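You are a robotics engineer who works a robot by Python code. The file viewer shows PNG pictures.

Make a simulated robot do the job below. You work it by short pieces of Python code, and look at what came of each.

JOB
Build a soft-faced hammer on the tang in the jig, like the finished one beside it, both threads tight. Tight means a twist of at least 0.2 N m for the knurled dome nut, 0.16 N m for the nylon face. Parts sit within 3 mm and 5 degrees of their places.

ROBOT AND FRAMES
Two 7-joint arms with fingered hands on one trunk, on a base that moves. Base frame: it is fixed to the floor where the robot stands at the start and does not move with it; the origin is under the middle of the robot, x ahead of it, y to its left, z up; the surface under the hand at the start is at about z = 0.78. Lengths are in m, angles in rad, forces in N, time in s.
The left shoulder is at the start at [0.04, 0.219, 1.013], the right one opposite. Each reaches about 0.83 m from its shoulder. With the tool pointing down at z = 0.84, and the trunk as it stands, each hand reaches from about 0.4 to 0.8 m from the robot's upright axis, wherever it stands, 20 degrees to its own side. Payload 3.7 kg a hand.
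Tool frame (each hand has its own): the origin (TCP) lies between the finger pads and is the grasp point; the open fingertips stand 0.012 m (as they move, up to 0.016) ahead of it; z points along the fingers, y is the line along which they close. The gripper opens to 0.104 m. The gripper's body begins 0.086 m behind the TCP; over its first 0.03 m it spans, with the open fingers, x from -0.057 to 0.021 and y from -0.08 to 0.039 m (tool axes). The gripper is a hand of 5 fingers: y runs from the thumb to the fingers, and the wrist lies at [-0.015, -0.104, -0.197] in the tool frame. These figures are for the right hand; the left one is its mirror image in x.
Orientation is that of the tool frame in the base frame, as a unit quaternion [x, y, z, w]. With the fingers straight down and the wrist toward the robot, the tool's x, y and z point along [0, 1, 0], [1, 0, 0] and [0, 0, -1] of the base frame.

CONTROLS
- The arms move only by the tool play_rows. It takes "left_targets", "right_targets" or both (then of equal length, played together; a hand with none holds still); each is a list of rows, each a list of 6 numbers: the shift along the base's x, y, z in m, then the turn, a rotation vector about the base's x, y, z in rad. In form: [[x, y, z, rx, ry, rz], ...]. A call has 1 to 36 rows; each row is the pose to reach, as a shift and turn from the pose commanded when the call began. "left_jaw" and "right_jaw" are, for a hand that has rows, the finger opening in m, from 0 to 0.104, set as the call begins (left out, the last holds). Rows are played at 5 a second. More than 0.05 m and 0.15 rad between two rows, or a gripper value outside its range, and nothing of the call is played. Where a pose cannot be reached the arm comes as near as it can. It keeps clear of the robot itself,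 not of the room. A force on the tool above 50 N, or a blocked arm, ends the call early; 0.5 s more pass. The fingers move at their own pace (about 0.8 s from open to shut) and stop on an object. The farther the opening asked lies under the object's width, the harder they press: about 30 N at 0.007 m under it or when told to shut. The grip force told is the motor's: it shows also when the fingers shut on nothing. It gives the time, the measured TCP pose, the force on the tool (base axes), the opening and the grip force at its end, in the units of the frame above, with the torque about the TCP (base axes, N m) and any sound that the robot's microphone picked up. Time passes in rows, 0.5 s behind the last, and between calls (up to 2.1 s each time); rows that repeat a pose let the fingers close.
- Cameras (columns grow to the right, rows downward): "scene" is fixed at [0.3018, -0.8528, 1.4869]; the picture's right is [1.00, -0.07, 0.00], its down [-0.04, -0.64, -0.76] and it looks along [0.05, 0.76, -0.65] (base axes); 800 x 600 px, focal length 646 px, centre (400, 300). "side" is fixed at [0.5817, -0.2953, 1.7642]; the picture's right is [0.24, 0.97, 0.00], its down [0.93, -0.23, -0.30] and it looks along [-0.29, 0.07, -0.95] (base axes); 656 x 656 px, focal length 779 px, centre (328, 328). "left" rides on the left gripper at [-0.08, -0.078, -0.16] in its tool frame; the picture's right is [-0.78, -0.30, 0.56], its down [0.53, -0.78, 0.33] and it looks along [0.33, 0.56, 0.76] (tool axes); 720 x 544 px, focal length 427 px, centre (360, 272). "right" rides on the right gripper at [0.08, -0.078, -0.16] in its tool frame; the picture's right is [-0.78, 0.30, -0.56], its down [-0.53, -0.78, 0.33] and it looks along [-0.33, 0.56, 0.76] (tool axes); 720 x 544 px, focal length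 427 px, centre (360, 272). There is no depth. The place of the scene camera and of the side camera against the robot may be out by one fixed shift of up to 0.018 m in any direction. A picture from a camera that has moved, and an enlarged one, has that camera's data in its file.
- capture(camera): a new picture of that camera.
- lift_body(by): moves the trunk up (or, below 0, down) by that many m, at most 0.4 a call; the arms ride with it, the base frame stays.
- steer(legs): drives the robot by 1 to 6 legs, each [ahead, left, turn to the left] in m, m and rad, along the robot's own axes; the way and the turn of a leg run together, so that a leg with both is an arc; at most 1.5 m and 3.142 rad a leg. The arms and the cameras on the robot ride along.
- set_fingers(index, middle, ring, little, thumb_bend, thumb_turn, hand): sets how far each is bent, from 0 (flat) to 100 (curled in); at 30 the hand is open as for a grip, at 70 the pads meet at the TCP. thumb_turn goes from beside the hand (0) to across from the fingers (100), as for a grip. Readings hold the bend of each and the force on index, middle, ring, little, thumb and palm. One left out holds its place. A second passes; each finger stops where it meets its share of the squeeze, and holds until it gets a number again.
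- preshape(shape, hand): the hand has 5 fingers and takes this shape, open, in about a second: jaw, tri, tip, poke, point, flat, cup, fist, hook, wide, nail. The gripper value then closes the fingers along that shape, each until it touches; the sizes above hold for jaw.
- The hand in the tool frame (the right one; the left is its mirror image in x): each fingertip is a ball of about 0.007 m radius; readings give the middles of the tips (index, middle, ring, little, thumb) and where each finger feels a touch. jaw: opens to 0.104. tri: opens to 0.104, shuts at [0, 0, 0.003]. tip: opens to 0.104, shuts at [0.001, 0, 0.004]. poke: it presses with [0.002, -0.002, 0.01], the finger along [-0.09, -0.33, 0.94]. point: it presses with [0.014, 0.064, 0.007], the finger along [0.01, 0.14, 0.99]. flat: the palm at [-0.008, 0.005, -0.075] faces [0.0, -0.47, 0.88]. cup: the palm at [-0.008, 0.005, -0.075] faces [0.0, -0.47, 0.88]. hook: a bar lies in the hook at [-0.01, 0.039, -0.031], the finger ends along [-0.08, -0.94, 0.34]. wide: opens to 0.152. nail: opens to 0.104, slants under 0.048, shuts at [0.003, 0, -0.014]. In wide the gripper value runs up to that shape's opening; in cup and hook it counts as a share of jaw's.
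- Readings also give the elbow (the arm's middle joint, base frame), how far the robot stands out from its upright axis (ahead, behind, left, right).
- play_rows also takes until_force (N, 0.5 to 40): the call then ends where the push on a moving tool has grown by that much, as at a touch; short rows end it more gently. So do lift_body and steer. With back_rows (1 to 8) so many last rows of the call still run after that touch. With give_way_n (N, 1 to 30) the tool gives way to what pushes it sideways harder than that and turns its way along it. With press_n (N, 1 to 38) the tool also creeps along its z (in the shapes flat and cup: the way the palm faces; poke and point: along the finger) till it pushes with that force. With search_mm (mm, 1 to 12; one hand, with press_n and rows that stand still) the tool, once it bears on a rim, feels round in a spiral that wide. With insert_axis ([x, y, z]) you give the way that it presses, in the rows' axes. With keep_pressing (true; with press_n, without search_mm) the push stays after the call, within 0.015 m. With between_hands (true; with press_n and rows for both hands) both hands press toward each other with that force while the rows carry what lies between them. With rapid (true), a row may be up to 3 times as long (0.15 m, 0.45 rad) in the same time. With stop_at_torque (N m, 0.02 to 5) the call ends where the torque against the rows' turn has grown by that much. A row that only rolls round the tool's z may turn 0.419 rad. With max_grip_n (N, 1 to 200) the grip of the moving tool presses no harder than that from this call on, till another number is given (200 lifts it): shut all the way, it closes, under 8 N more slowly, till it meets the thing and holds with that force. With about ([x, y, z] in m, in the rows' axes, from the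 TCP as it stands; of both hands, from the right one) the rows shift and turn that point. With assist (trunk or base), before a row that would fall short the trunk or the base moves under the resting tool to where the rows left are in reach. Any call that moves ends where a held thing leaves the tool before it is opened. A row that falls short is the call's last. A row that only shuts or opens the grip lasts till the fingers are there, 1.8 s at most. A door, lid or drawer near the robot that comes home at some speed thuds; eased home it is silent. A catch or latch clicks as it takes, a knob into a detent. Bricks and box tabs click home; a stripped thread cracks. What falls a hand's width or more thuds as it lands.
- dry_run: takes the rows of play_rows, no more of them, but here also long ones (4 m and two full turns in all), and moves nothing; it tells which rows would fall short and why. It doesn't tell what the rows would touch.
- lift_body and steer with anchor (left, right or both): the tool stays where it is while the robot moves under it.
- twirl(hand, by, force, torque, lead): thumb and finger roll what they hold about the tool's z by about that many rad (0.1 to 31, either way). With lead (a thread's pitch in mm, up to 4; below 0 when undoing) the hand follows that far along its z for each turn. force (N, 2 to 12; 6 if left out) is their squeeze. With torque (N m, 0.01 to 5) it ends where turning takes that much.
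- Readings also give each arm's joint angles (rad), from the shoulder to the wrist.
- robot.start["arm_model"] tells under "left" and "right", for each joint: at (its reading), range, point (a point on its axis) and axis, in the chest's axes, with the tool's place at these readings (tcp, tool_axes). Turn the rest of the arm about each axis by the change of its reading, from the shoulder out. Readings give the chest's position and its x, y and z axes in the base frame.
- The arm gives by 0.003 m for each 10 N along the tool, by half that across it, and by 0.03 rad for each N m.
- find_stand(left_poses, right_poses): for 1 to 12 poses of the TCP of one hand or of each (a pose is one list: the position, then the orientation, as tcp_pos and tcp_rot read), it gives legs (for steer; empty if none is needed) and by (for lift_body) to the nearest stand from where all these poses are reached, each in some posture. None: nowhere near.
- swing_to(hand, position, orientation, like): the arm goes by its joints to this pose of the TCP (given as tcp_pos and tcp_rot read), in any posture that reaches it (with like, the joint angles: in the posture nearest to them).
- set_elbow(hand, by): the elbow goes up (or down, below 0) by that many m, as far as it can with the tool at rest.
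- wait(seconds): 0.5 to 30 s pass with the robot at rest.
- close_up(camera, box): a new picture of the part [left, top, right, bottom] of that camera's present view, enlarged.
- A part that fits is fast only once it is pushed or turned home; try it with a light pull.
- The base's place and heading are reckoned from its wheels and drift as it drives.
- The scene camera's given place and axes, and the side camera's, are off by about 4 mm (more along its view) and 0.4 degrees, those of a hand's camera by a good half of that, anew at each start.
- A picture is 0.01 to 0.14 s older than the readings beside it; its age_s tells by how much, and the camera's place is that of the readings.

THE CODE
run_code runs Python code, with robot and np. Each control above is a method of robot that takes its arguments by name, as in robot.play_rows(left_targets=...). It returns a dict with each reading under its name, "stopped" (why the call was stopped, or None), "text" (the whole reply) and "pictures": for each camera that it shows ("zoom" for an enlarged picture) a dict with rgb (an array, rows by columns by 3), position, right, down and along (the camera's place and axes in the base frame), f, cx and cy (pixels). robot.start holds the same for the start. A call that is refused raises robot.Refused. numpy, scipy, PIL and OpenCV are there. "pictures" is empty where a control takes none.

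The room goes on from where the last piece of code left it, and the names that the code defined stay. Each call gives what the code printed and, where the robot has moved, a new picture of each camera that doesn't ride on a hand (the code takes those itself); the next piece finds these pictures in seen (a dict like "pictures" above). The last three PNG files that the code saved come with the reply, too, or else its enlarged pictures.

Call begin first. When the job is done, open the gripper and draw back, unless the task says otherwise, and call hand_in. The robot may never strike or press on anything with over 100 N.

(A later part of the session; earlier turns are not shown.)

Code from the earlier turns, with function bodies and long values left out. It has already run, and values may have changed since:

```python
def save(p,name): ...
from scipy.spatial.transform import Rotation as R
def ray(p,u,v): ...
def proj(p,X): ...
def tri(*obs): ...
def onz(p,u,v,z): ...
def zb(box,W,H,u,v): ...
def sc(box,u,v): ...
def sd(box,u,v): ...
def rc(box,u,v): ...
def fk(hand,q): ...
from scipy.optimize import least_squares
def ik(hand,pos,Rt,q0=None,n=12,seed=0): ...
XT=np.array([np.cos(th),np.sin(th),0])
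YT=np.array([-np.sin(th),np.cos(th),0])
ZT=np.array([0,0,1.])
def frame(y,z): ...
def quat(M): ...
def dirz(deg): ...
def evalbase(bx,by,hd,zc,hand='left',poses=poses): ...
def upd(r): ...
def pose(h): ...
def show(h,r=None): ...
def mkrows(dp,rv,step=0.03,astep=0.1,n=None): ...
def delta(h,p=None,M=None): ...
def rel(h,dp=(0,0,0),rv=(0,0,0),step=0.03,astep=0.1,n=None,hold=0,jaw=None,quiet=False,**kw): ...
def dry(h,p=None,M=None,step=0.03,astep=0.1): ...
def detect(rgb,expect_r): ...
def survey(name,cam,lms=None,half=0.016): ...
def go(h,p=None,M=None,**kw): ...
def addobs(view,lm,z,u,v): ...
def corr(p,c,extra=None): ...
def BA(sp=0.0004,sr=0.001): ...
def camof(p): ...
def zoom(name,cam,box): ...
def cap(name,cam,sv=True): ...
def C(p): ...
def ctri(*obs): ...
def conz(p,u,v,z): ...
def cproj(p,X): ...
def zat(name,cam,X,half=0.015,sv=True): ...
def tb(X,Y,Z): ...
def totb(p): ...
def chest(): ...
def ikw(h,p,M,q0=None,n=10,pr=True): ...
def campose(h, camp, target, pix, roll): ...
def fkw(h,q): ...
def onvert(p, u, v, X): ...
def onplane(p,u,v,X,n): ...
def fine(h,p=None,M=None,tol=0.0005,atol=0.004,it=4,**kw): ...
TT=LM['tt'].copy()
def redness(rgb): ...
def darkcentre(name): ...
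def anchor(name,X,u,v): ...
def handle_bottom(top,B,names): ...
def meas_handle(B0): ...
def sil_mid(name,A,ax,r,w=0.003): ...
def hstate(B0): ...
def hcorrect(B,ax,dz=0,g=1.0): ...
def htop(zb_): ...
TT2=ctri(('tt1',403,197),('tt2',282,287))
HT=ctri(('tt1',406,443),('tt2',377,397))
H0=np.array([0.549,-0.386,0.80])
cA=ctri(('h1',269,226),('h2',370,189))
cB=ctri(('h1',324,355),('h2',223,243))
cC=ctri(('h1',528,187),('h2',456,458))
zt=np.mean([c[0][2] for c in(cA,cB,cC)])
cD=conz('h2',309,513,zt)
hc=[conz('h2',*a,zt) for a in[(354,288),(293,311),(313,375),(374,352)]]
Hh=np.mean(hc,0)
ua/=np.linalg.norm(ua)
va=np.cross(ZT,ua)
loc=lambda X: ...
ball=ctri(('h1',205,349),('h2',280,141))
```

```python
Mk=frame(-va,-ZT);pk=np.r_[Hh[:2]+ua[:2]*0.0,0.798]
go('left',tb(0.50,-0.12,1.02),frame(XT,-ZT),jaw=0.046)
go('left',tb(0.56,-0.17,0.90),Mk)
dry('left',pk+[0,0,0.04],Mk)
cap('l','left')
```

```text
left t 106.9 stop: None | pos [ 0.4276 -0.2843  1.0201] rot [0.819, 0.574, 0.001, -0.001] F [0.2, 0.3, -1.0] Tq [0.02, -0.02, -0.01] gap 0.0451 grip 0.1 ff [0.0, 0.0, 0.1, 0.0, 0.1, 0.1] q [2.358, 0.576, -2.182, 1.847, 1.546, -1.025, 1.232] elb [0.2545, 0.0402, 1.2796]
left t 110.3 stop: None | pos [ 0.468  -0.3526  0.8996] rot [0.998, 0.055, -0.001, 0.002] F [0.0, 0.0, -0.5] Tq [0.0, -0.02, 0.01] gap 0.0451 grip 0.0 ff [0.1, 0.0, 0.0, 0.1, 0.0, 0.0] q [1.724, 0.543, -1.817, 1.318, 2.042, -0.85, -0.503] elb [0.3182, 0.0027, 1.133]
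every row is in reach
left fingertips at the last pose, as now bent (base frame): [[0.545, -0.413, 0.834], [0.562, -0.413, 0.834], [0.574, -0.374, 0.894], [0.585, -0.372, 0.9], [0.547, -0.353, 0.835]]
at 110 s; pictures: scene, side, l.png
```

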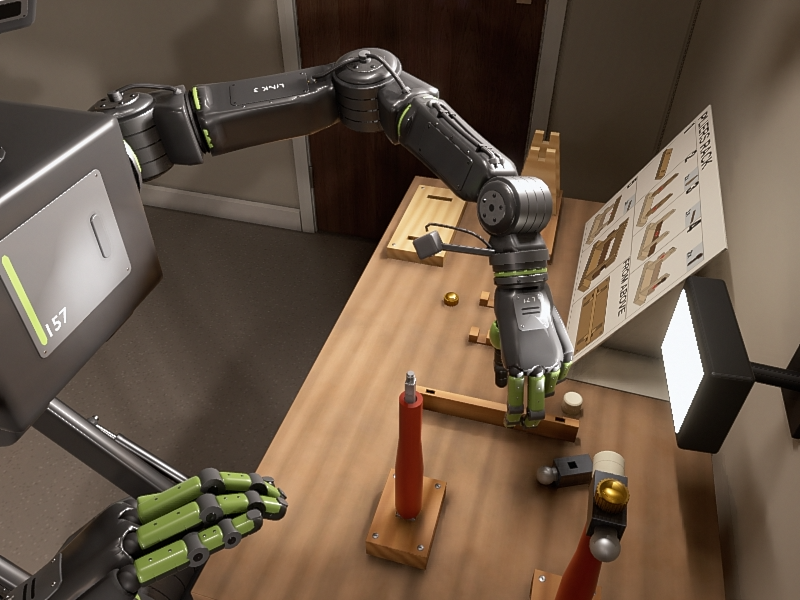

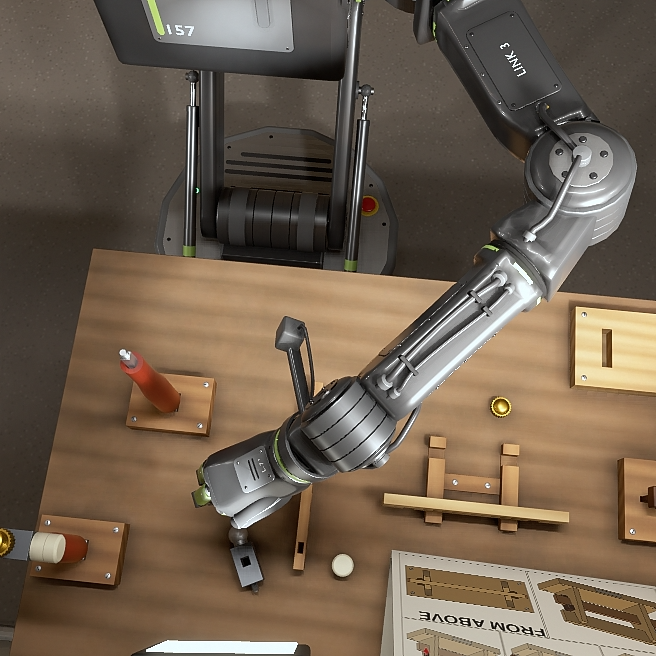

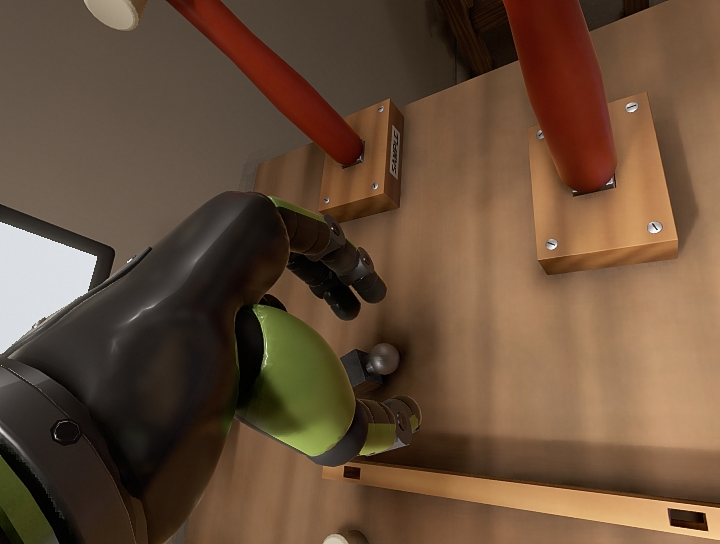

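```python
go('left',pk+[0,0,0.04]-ua*0.03,Mk,step=0.02)
go('left',pk+[0,0,0.028],Mk,step=0.01,until_force=4,hold=1)
zat('l','left',Hh,0.06);zat('h1','scene',Hh+[0,0,0.01],0.06)
```

```text
left t 111.9 stop: None | pos [ 0.5206 -0.387   0.8376] rot [0.999, 0.05, 0.0, -0.003] F [0.2, 0.5, 0.2] Tq [0.0, 0.01, -0.02] gap 0.0451 grip 0.0 ff [0.1, 0.1, 0.0, 0.0, 0.0, 0.0] q [1.559, 0.309, -1.765, 0.853, 2.129, -0.906, -0.777] elb [0.3242, -0.0706, 1.0793]
left t 113.6 stop: None | pos [ 0.5505 -0.3846  0.8271] rot [0.999, 0.054, 0.0, 0.0] F [0.6, -0.5, 0.3] Tq [0.0, 0.01, -0.02] gap 0.0451 grip 0.0 ff [0.0, 0.1, 0.1, 0.0, 0.1, 0.1] q [1.496, 0.192, -1.689, 0.539, 2.171, -1.007, -0.962] elb [0.3157, -0.11, 1.0597]
at 114 s; pictures: scene, side, l.png, h1.png
```

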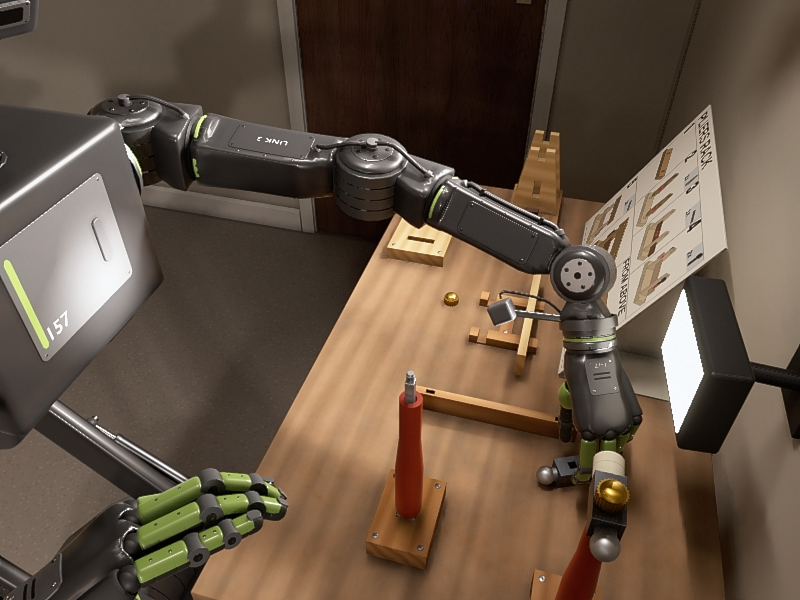

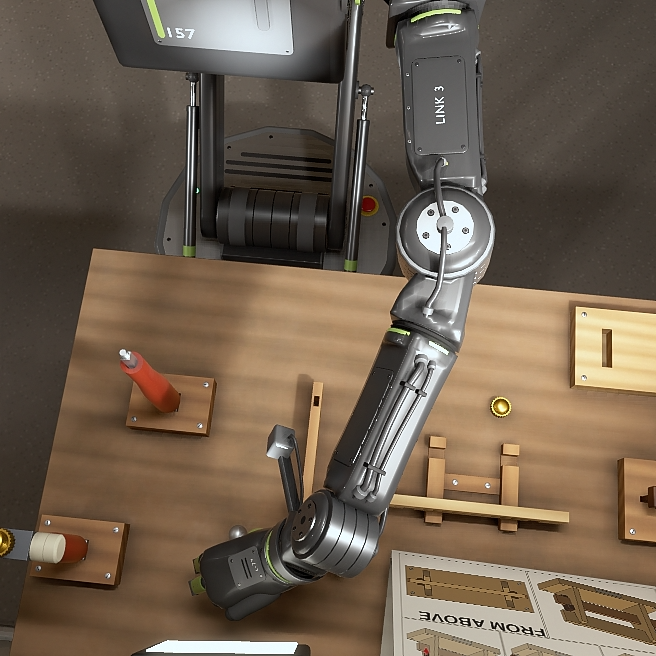

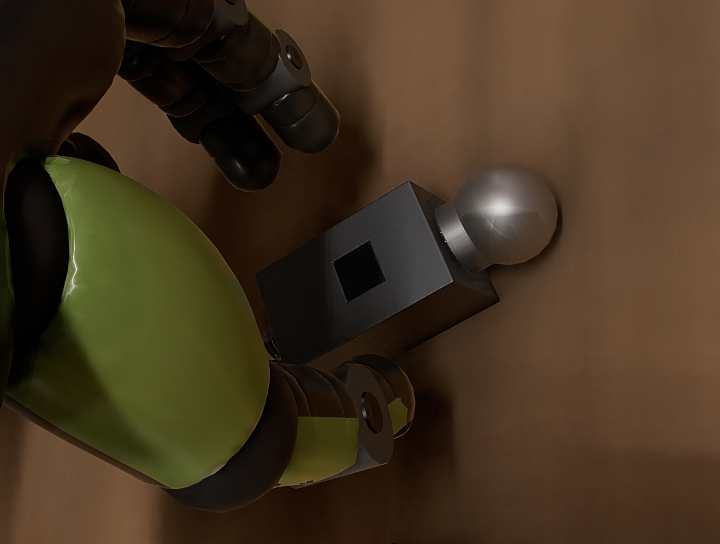

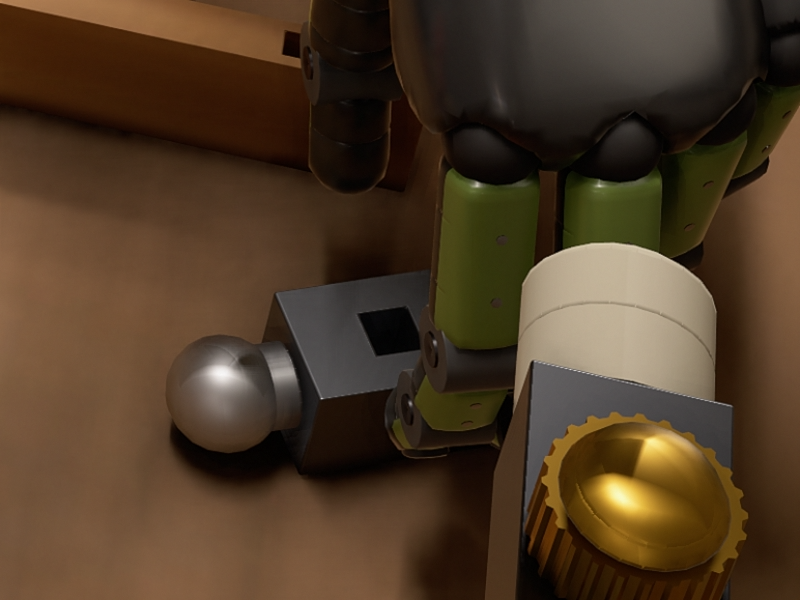

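```python
d=dry('left',pk,Mk,step=0.006)
r=go('left',pk,Mk,step=0.005,until_force=3,hold=1)
```

```text
every row is in reach
left fingertips at the last pose, as now bent (base frame): [[0.544, -0.414, 0.793], [0.561, -0.414, 0.793], [0.573, -0.375, 0.853], [0.584, -0.372, 0.859], [0.546, -0.354, 0.794]]
left t 115.2 stop: None | pos [ 0.5502 -0.3838  0.7971] rot [0.999, 0.054, 0.001, 0.0] F [-0.1, 0.4, 0.5] Tq [-0.01, 0.01, -0.02] gap 0.0451 grip 0.2 ff [0.0, 0.0, 0.0, 0.0, 0.0, 0.0] q [1.44, 0.171, -1.669, 0.494, 2.159, -0.984, -1.007] elb [0.3125, -0.1142, 1.0431]
at 115 s; pictures: scene, side
```

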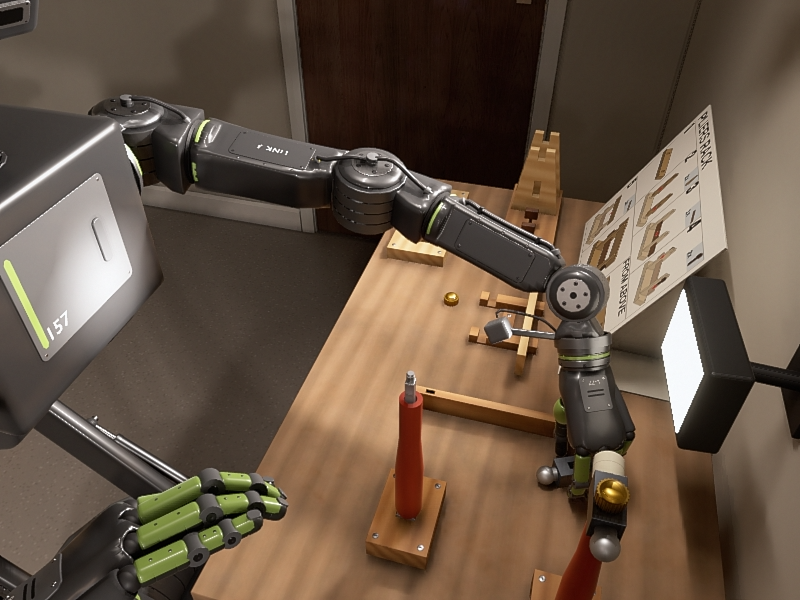

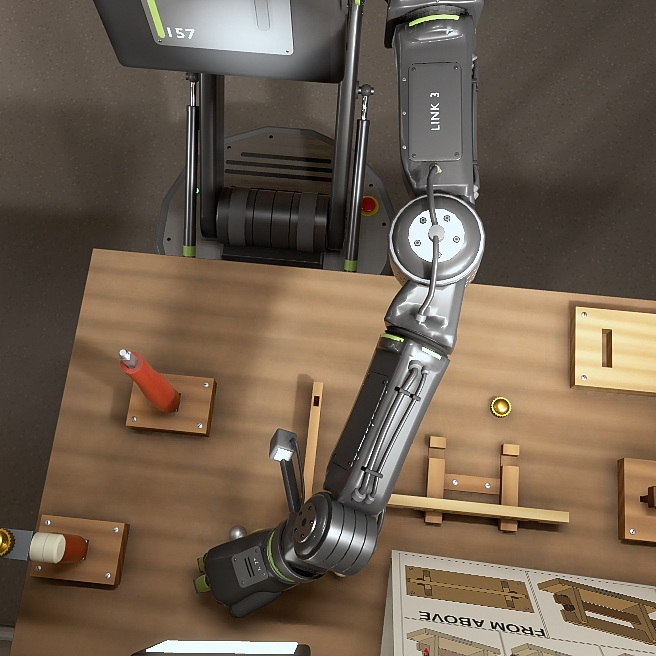

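```python
r=rel('left',[0,0,0.0015],jaw=0.032,hold=2,max_grip_n=22,quiet=True)
r=rel('left',jaw=0.0,hold=5,max_grip_n=22);print(r['left_fingertips'],r.get('left_touch'))
r=rel('left',np.array([0,0,0.03])-ua*0.005,step=0.006,hold=3);print(r['left_mean force'],r.get('left_touch'))
zat('l','left',pose('left')[0],0.05)
```

```text
left t 118.5 stop: None | pos [ 0.5488 -0.3847  0.7988] rot [0.999, 0.054, 0.001, 0.0] F [-0.1, -0.3, -0.8] Tq [-0.02, -0.03, 0.02] gap 0.0208 grip 22.6 ff [10.1, 9.7, 0.0, 0.1, 19.6, 0.0] q [1.443, 0.175, -1.669, 0.504, 2.157, -0.983, -1.0] elb [0.3137, -0.1148, 1.0471]
[[-0.009, 0.017, 0.0039], [0.009, 0.0169, 0.0036], [0.0252, -0.0066, -0.0628], [0.0361, -0.0071, -0.0676], [-0.0001, -0.0177, 0.0025]] [[-0.0085, 0.0123, 0.0036], [0.0089, 0.0132, 0.0043], None, None, [0.0, -0.013, 0.0034]]
left t 120.4 stop: None | pos [ 0.5443 -0.3863  0.8271] rot [0.999, 0.054, 0.001, 0.0] F [0.8, -0.1, -3.3] Tq [-0.02, -0.02, -0.02] gap 0.0207 grip 21.6 ff [9.8, 9.6, 0.0, 0.0, 19.4, 0.1] q [1.497, 0.227, -1.672, 0.625, 2.124, -0.986, -0.906] elb [0.3184, -0.0956, 1.065]
[-0.03, -0.14, -2.76] [[-0.0089, 0.0122, 0.005], [0.0086, 0.0128, 0.0037], None, None, [0.0006, -0.0121, 0.0027]]
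at 120 s; pictures: scene, side, l.png
```

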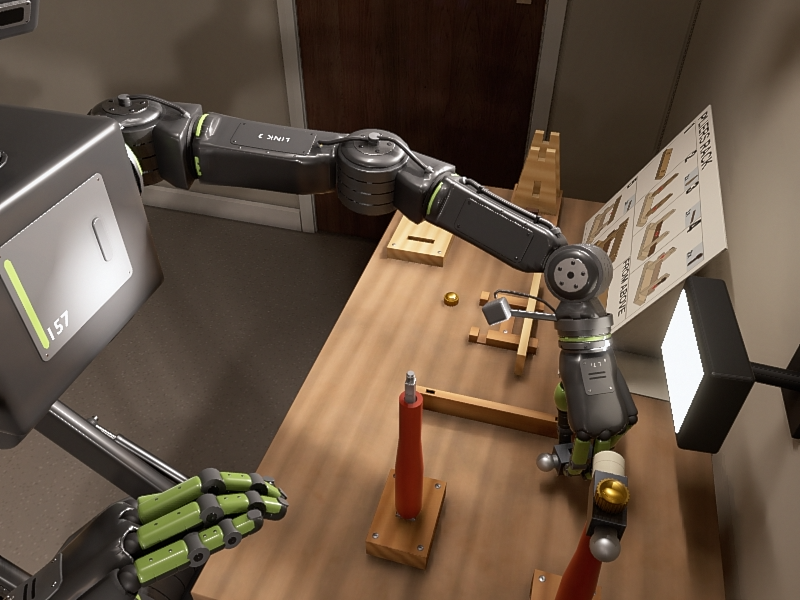

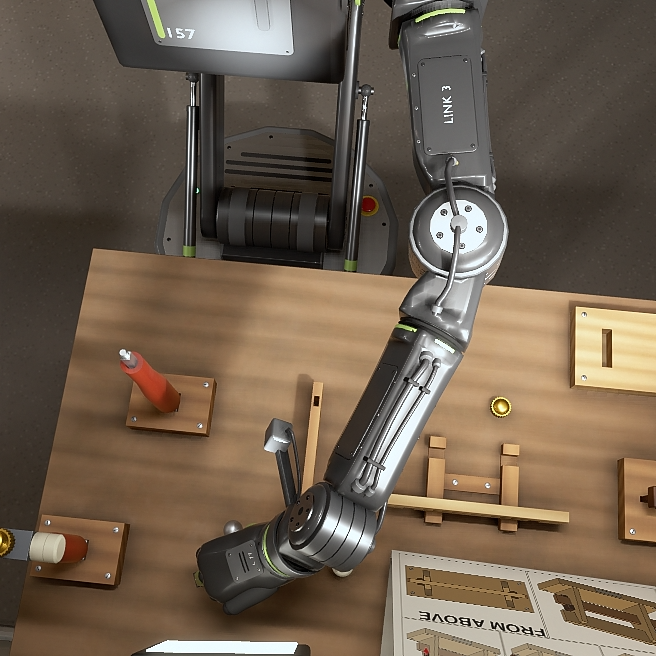

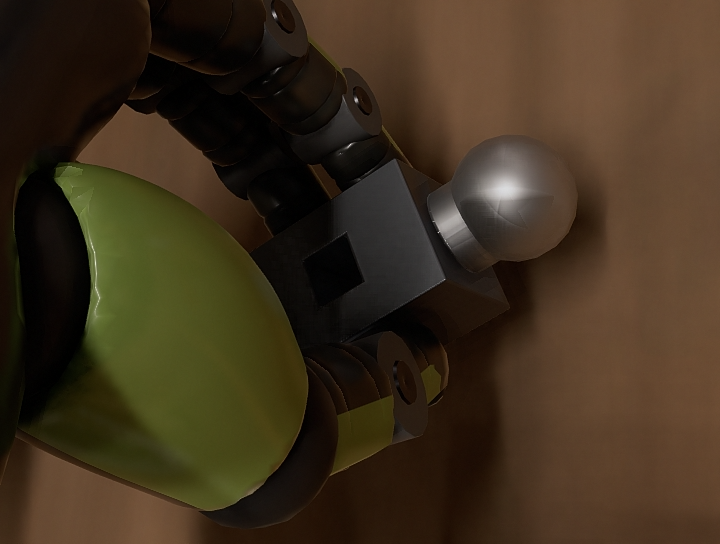

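```python
Md=frame(XT,-ZT);TT=TT2[0].copy()
go('left',tb(0.56,-0.17,0.88),Mk,step=0.02)
go('left',tb(0.53,-0.17,1.09),frame(dirz(-50),-ZT),step=0.02)
go('left',TT+[0,0,0.038],Md,step=0.015,astep=0.06,hold=2)
p=pose('left')[0]
zat('h1','scene',p-[0,0,0.015],0.045);zat('h2','right',p-[0,0,0.015],0.045);zat('h3','left',p-[0,0,0.015],0.045)
```

```text
left t 121.9 stop: None | pos [ 0.4672 -0.3491  0.882 ] rot [0.999, 0.053, 0.002, 0.0] F [0.7, 0.4, -2.4] Tq [0.01, 0.01, -0.02] gap 0.0204 grip 22.2 ff [9.9, 9.4, 0.0, 0.1, 19.5, 0.0] q [1.726, 0.55, -1.847, 1.332, 2.046, -0.822, -0.51] elb [0.3194, 0.0063, 1.1192]
  !! short by [ 0.0009 -0.0022 -0.002 ] [-0.0002  0.004   0.001 ]
left t 124.5 stop: None | pos [ 0.4405 -0.3419  1.0892] rot [0.939, 0.344, -0.002, 0.0] F [-0.2, -0.8, -2.1] Tq [0.0, -0.02, 0.03] gap 0.0207 grip 21.4 ff [9.7, 9.5, 0.0, 0.0, 19.3, 0.1] q [2.264, 0.513, -1.955, 1.471, 1.934, -1.019, 0.389] elb [0.2663, 0.0164, 1.2603]
left t 127.1 stop: None | pos [ 0.3428 -0.4349  1.0748] rot [0.819, 0.574, 0.0, 0.003] F [-0.9, -0.7, -2.7] Tq [-0.01, 0.01, 0.0] gap 0.0207 grip 22.7 ff [9.8, 9.5, 0.0, 0.1, 19.3, 0.0] q [2.438, 0.113, -2.028, 1.576, 1.806, -1.14, 1.358] elb [0.2128, -0.0939, 1.3194]
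at 127 s; pictures: scene, side, h1.png, h2.png, h3.png
```

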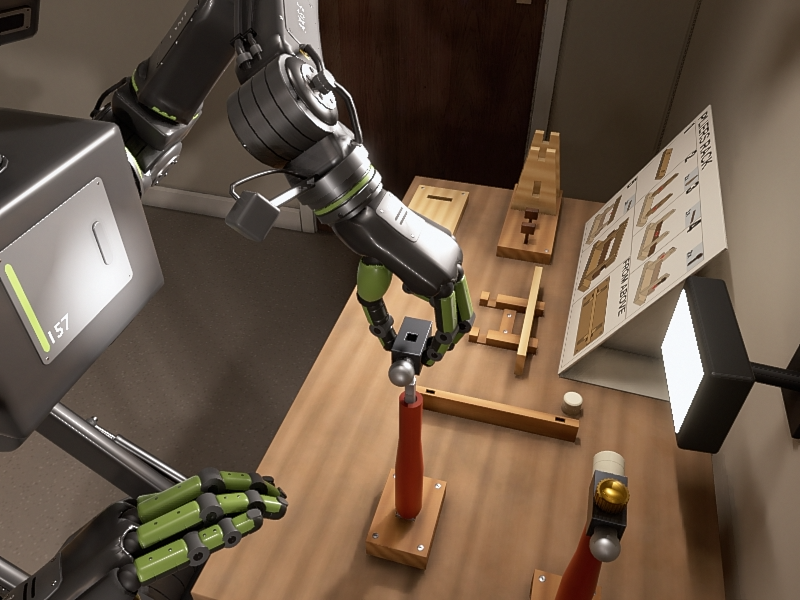

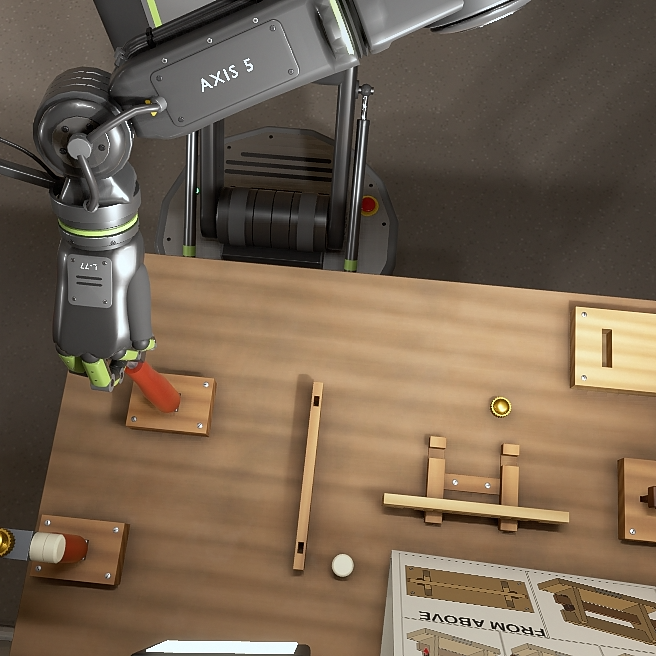

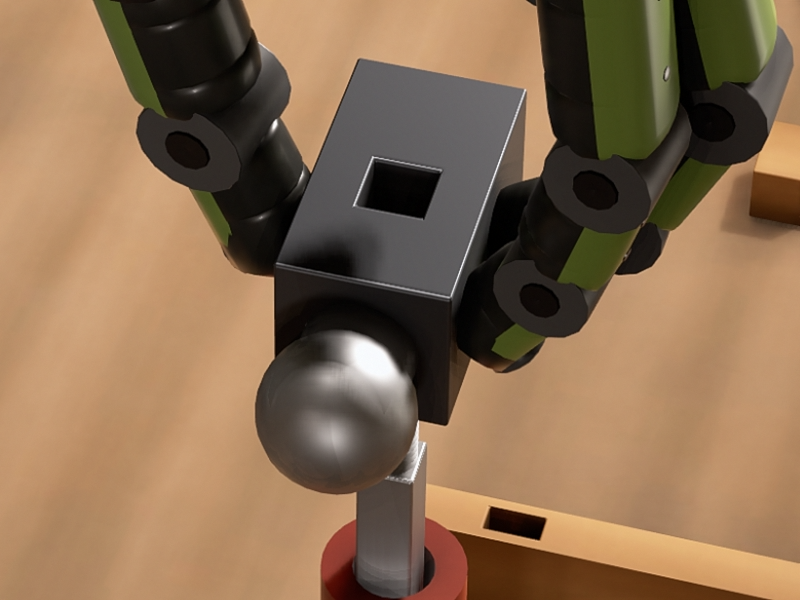

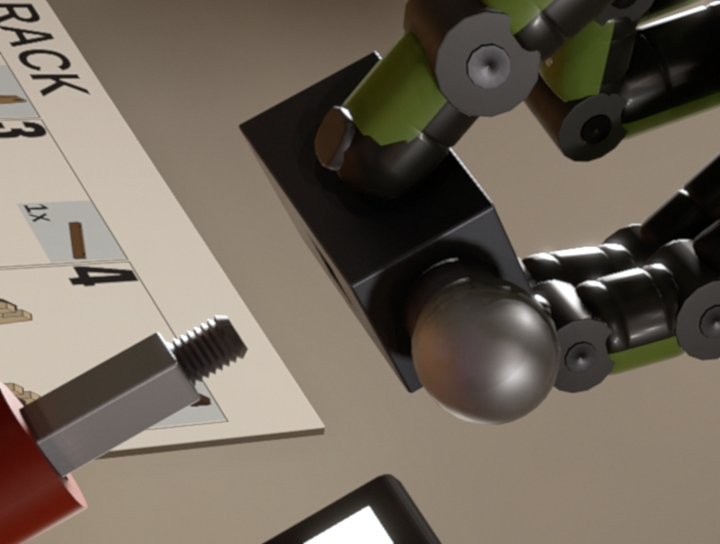

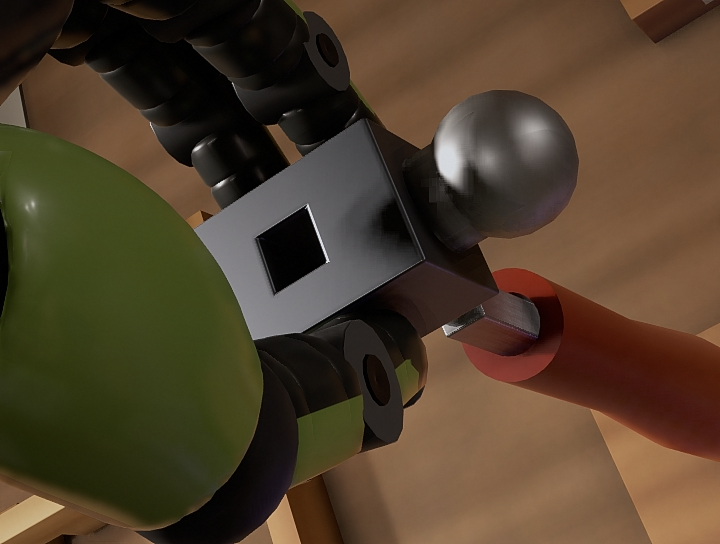

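```python
M0=np.c_[YT,-XT,ZT]
def fithead(obs,x0):
    def f(x):
        Rm=R.from_rotvec(x[3:]).as_matrix()@M0
        return np.concatenate([cproj(n,x[:3]+Rm@(np.array(l)/1000))-[u,v] for n,l,u,v in obs])
    s=least_squares(f,np.r_[x0,0,0,0],x_scale=1e-3,loss='soft_l1',f_scale=1.5)
    Rm=R.from_rotvec(s.x[3:]).as_matrix()@M0;bot=s.x[:3]-0.026*Rm[:,2]
    print('rms',np.sqrt((s.fun**2).mean()).round(2),'max',np.abs(s.fun).max().round(1),'top',np.round(totb(s.x[:3]-TT)*1000,2),'bottom',np.round(totb(bot-TT)*1000,2),'rot(tb)',totb(s.x[3:]))
    return s.x[:3],bot,s.x[3:],Rm
print(anchor('h2',TT,237,332.5))
a0,a1,b_,hz,hh=-19.8,26,12.95,-26,5.35
top,bot,rv,Rm=fithead([('h1',(a1,b_,0),360,59),('h1',(a1,-b_,0),526,90),('h1',(a0,-b_,0),452,298),('h1',(a0,b_,0),275,265),('h1',(a0,-b_,hz),447,425),
('h1',(hh,hh,0),373,157),('h1',(hh,-hh,0),442,169),('h1',(-hh,-hh,0),424,219),('h1',(-hh,hh,0),354,207),
('h2',(a1,b_,hz),240,126),('h2',(a1,b_,0),376,52),('h2',(a0,b_,0),493,205),('h2',(a0,b_,hz),353,286),('h2',(a0,-b_,hz),412,391)],TT+[0,0,0.045])
p,M=pose('left')
r=rel('left',TT+[0,0,0.004]-bot,-rv,n=4,hold=2,about=(bot-p).tolist(),until_force=3)
zat('h1','scene',TT+[0,0,0.012],0.04);zat('h2','right',TT+[0,0,0.012],0.04)
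```

```text
[-6.5552 -7.3401]
rms 1.67 max 4.9 top [ 0.    1.27 44.46] bottom [-0.09  1.17 18.46] rot(tb) [-0.0037  0.0036  0.0116]
left t 128.4 stop: None | pos [ 0.3404 -0.4364  1.0617] rot [0.822, 0.57, 0.004, 0.004] F [-0.4, -0.3, -1.9] Tq [0.01, 0.03, 0.01] gap 0.0207 grip 21.7 ff [9.8, 9.5, 0.0, 0.0, 19.3, 0.0] q [2.428, 0.112, -2.039, 1.607, 1.773, -1.115, 1.389] elb [0.213, -0.0973, 1.3176]
at 128 s; pictures: scene, side, h1.png, h2.png
```

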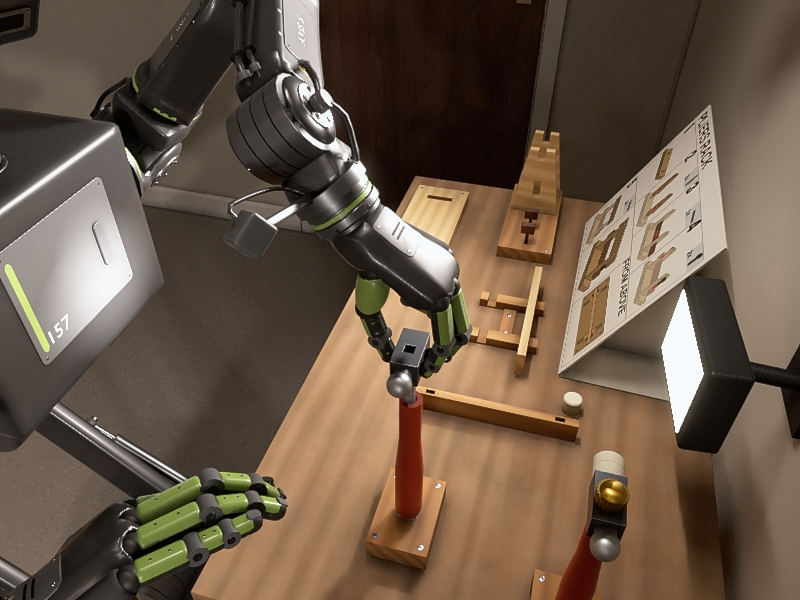

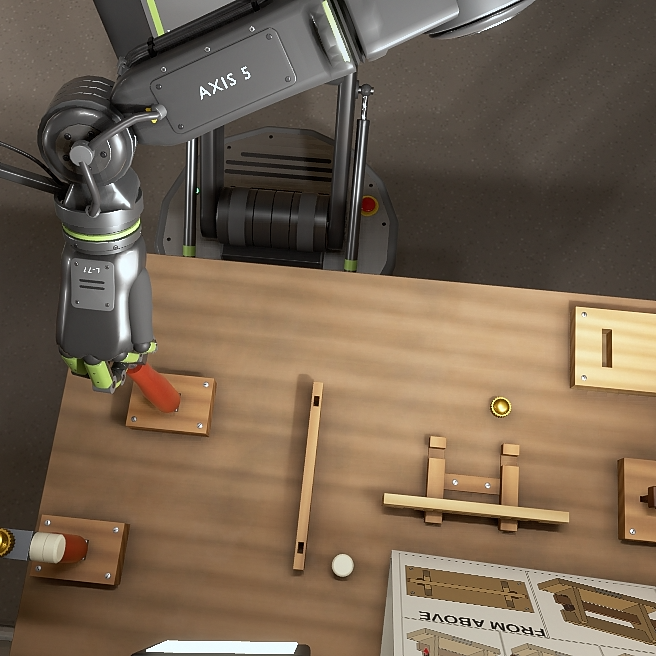

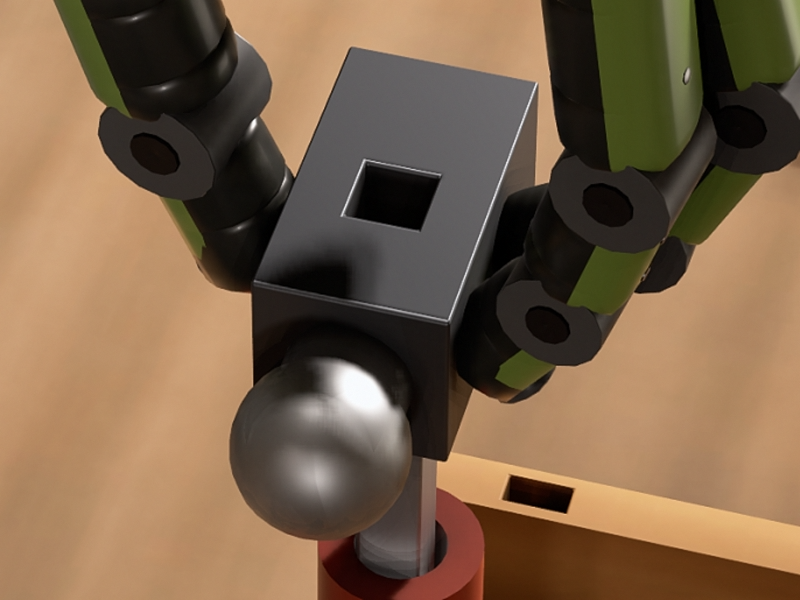

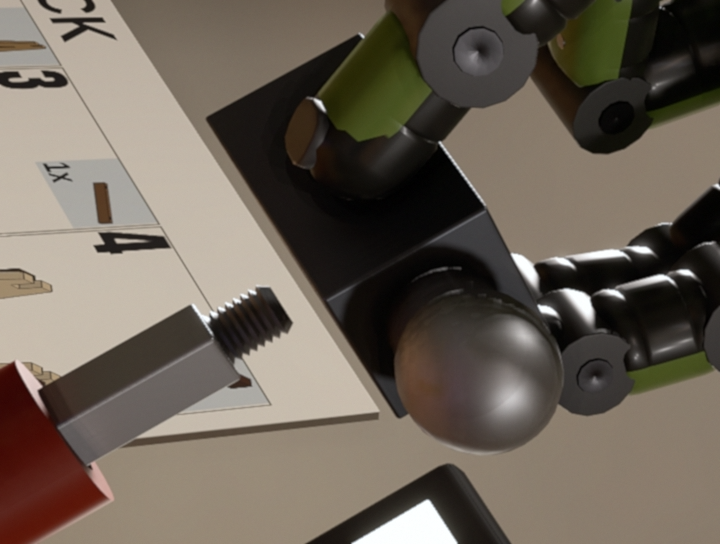

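```python
print(anchor('h2',TT,281,304.5))
top,bot,rv,Rm=fithead([('h1',(a1,b_,0),351,47),('h1',(a1,-b_,0),538,82),('h1',(a0,-b_,0),449,322),('h1',(a0,b_,0),253,282),('h1',(a0,-b_,hz),445,461),
('h1',(hh,hh,0),364,160),('h1',(hh,-hh,0),442,175),('h1',(-hh,-hh,0),421,231),('h1',(-hh,hh,0),342,216),
('h2',(a1,b_,hz),207,118),('h2',(a1,b_,0),360,34),('h2',(a0,b_,0),485,208),('h2',(a0,b_,hz),328,298),('h2',(a0,-b_,hz),400,418)],TT+[0,0,0.03])
```

```text
[-7.0636 -8.1254]
rms 1.74 max 4.8 top [-1.19 -0.41 31.32] bottom [-1.23 -0.43  5.32] rot(tb) [-0.0009  0.0014  0.0017]
at 128 s; pictures: none, as the robot has not moved
```

```python
r=rel('left',np.r_[(TT-bot)[:2],-0.002],n=2,hold=1,quiet=True)
r=rel('left',[0,0,-0.010],n=8,until_force=2.5)
if not r['stopped']: r=rel('left',[0,0,-0.010],n=8,until_force=2.5)
zat('h1','scene',TT+[0,0,-0.005],0.04);zat('h2','right',TT+[0,0,-0.005],0.04)
```

```text
left t 131.0 stop: None | pos [ 0.3436 -0.4378  1.0488] rot [0.822, 0.569, 0.004, 0.005] F [-0.2, -0.2, -3.4] Tq [-0.01, 0.02, 0.02] gap 0.0207 grip 22.2 ff [9.7, 9.3, 0.0, 0.0, 19.3, 0.0] q [2.409, 0.108, -2.053, 1.62, 1.749, -1.098, 1.41] elb [0.2151, -0.0977, 1.3134]
left t 133.1 stop: None | pos [ 0.3436 -0.4378  1.038 ] rot [0.822, 0.569, 0.004, 0.005] F [-0.5, 0.1, -2.9] Tq [0.04, 0.04, 0.02] gap 0.0207 grip 21.9 ff [9.7, 9.5, 0.0, 0.0, 19.5, 0.0] q [2.381, 0.112, -2.042, 1.641, 1.707, -1.101, 1.447] elb [0.2256, -0.0991, 1.3062]
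at 133 s; pictures: scene, side, h1.png, h2.png
```

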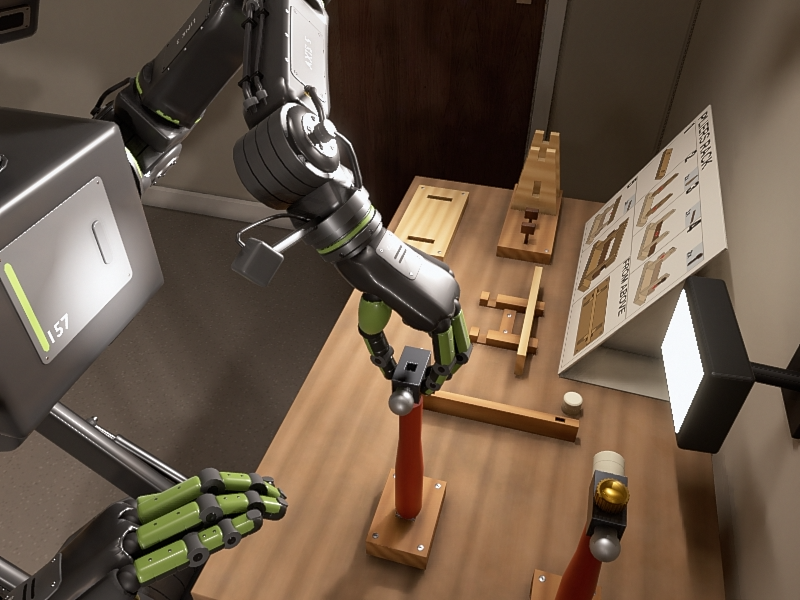

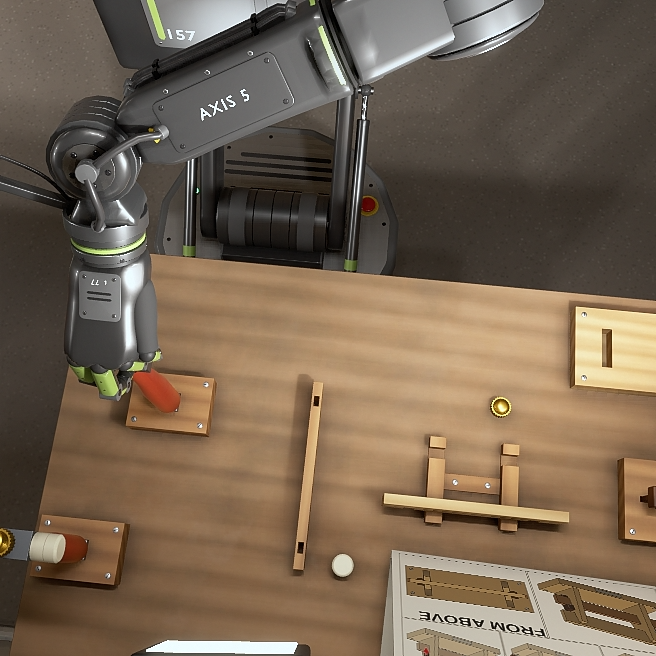

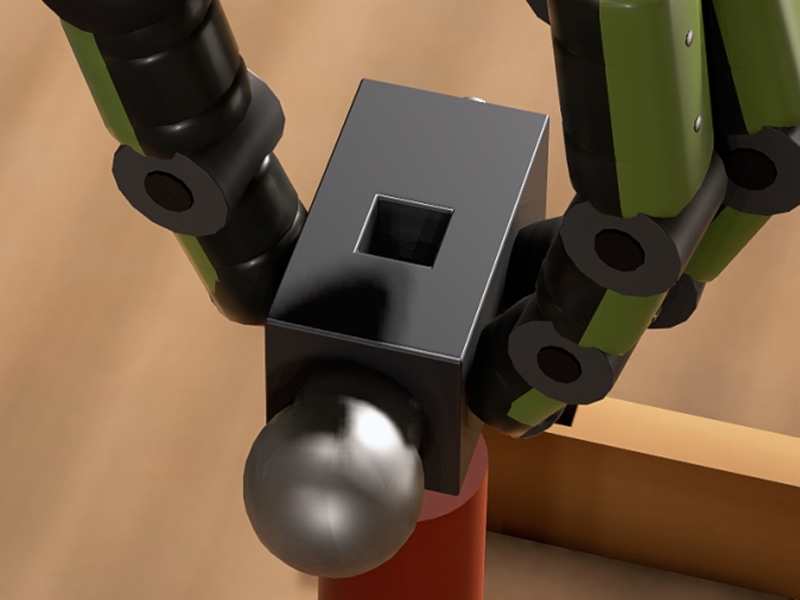

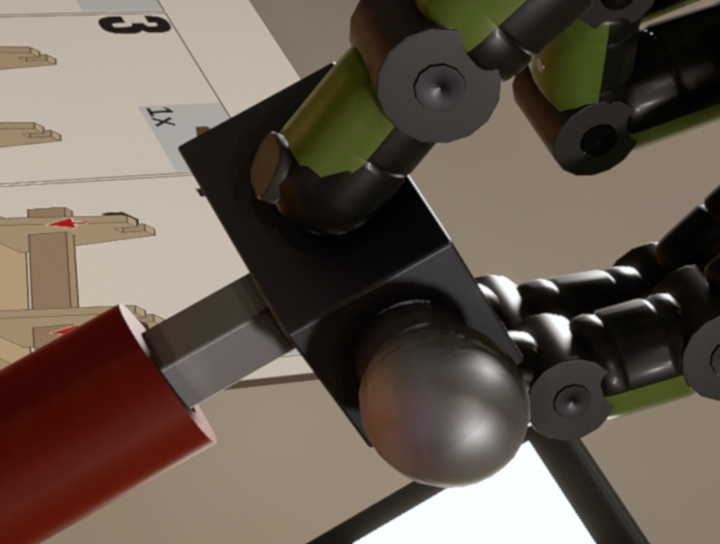

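```python
r=rel('left',[0,0,-0.023],n=16,until_force=4)
zat('h1','scene',TT+[0,0,-0.015],0.04);zat('h2','right',TT+[0,0,-0.015],0.04)
```

```text
left t 136.8 stop: stopped in row 16 (left hand): the force on the tool changed by as much as was asked; the commanded pose now lies on the row's line, as far along as the tool got | pos [ 0.3422 -0.4363  1.0219] rot [0.822, 0.569, 0.004, 0.005] F [-0.2, -0.2, -1.5] Tq [-0.02, 0.0, -0.03] gap 0.0199 grip 22.0 ff [10.3, 9.9, 0.0, 0.0, 20.3, 0.0] q [2.337, 0.12, -2.032, 1.669, 1.642, -1.107, 1.492] elb [0.2358, -0.1014, 1.2965]
at 137 s; pictures: scene, side, h1.png, h2.png
```

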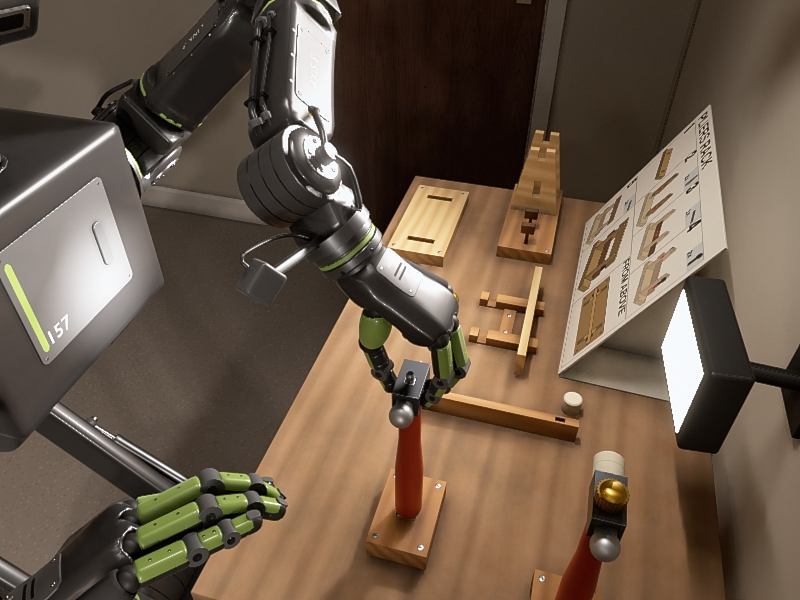

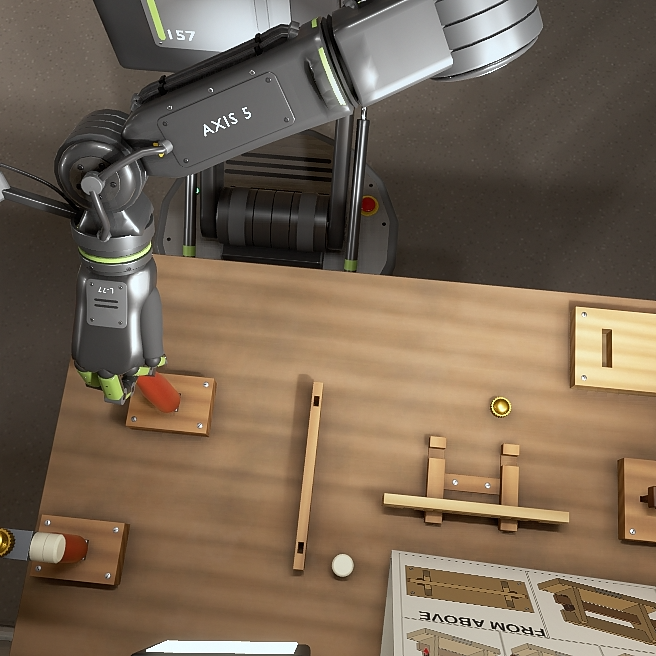

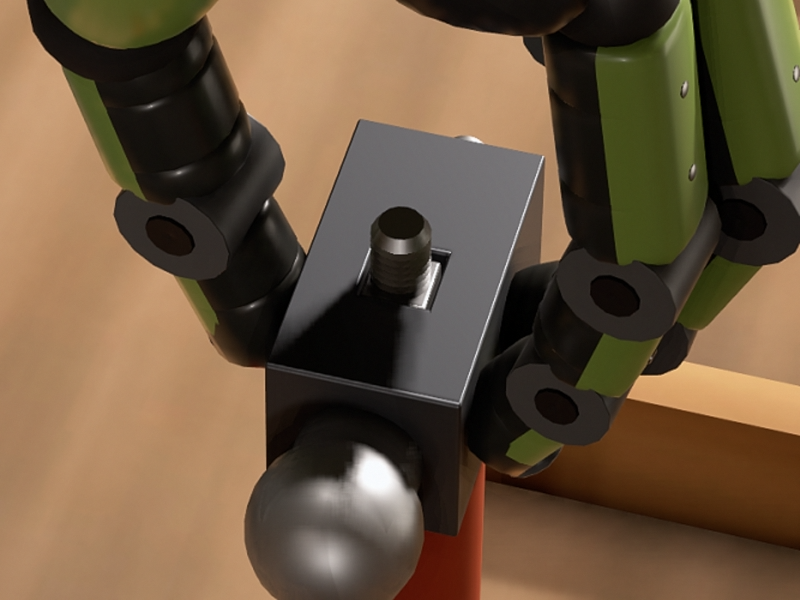

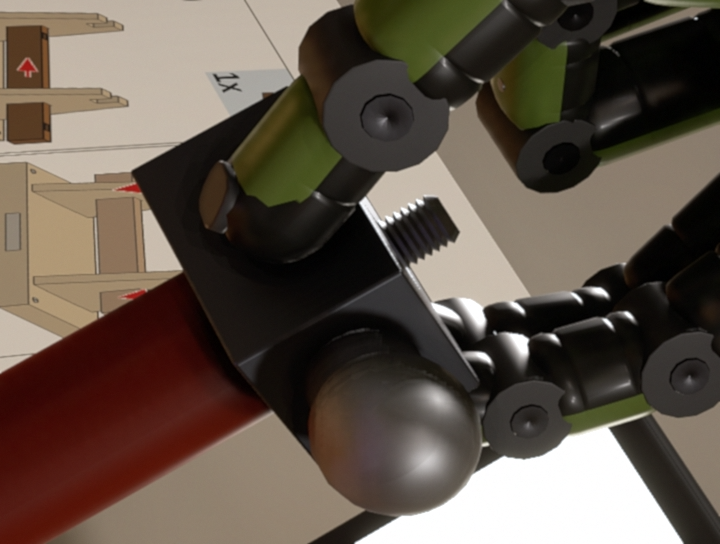

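```python
r=rel('left',jaw=0.055,hold=4)
r=rel('left',[0,0,0.07],n=7,until_force=4)
go('left',tb(0.45,-0.05,1.08),Md)
zat('h1','scene',TT+[0,0,-0.015],0.04);zat('h2','side',TT+[0,0,-0.015],0.045)
N0=np.array([0.444,-0.037,0.79]);zat('n2','side',N0,0.025)
```

```text
left t 138.8 stop: None | pos [ 0.3408 -0.4372  1.0215] rot [0.822, 0.569, 0.004, 0.005] F [-0.1, -0.6, 0.0] Tq [-0.01, 0.0, -0.01] gap 0.055 grip 0.0 ff [0.0, 0.0, 0.0, 0.0, 0.0, 0.1] q [2.337, 0.12, -2.03, 1.67, 1.642, -1.107, 1.494] elb [0.2358, -0.1014, 1.2965]
left t 142.0 stop: None | pos [ 0.3421 -0.437   1.0905] rot [0.822, 0.569, 0.004, 0.005] F [0.1, -0.1, 0.1] Tq [-0.01, -0.01, 0.01] gap 0.055 grip 0.1 ff [0.0, 0.1, 0.0, 0.0, 0.1, 0.0] q [2.402, 0.136, -1.944, 1.545, 1.765, -1.222, 1.328] elb [0.2245, -0.0905, 1.3091]
left t 144.8 stop: None | pos [ 0.4063 -0.2016  1.0808] rot [0.819, 0.574, 0.0, -0.004] F [0.6, 0.1, -0.3] Tq [0.03, -0.03, 0.01] gap 0.055 grip 0.1 ff [0.1, 0.0, 0.0, 0.1, 0.0, 0.0] q [2.531, 0.834, -2.103, 1.927, 1.679, -1.225, 1.005] elb [0.2111, 0.1237, 1.2573]
at 145 s; pictures: scene, side, h1.png, h2.png, n2.png
```

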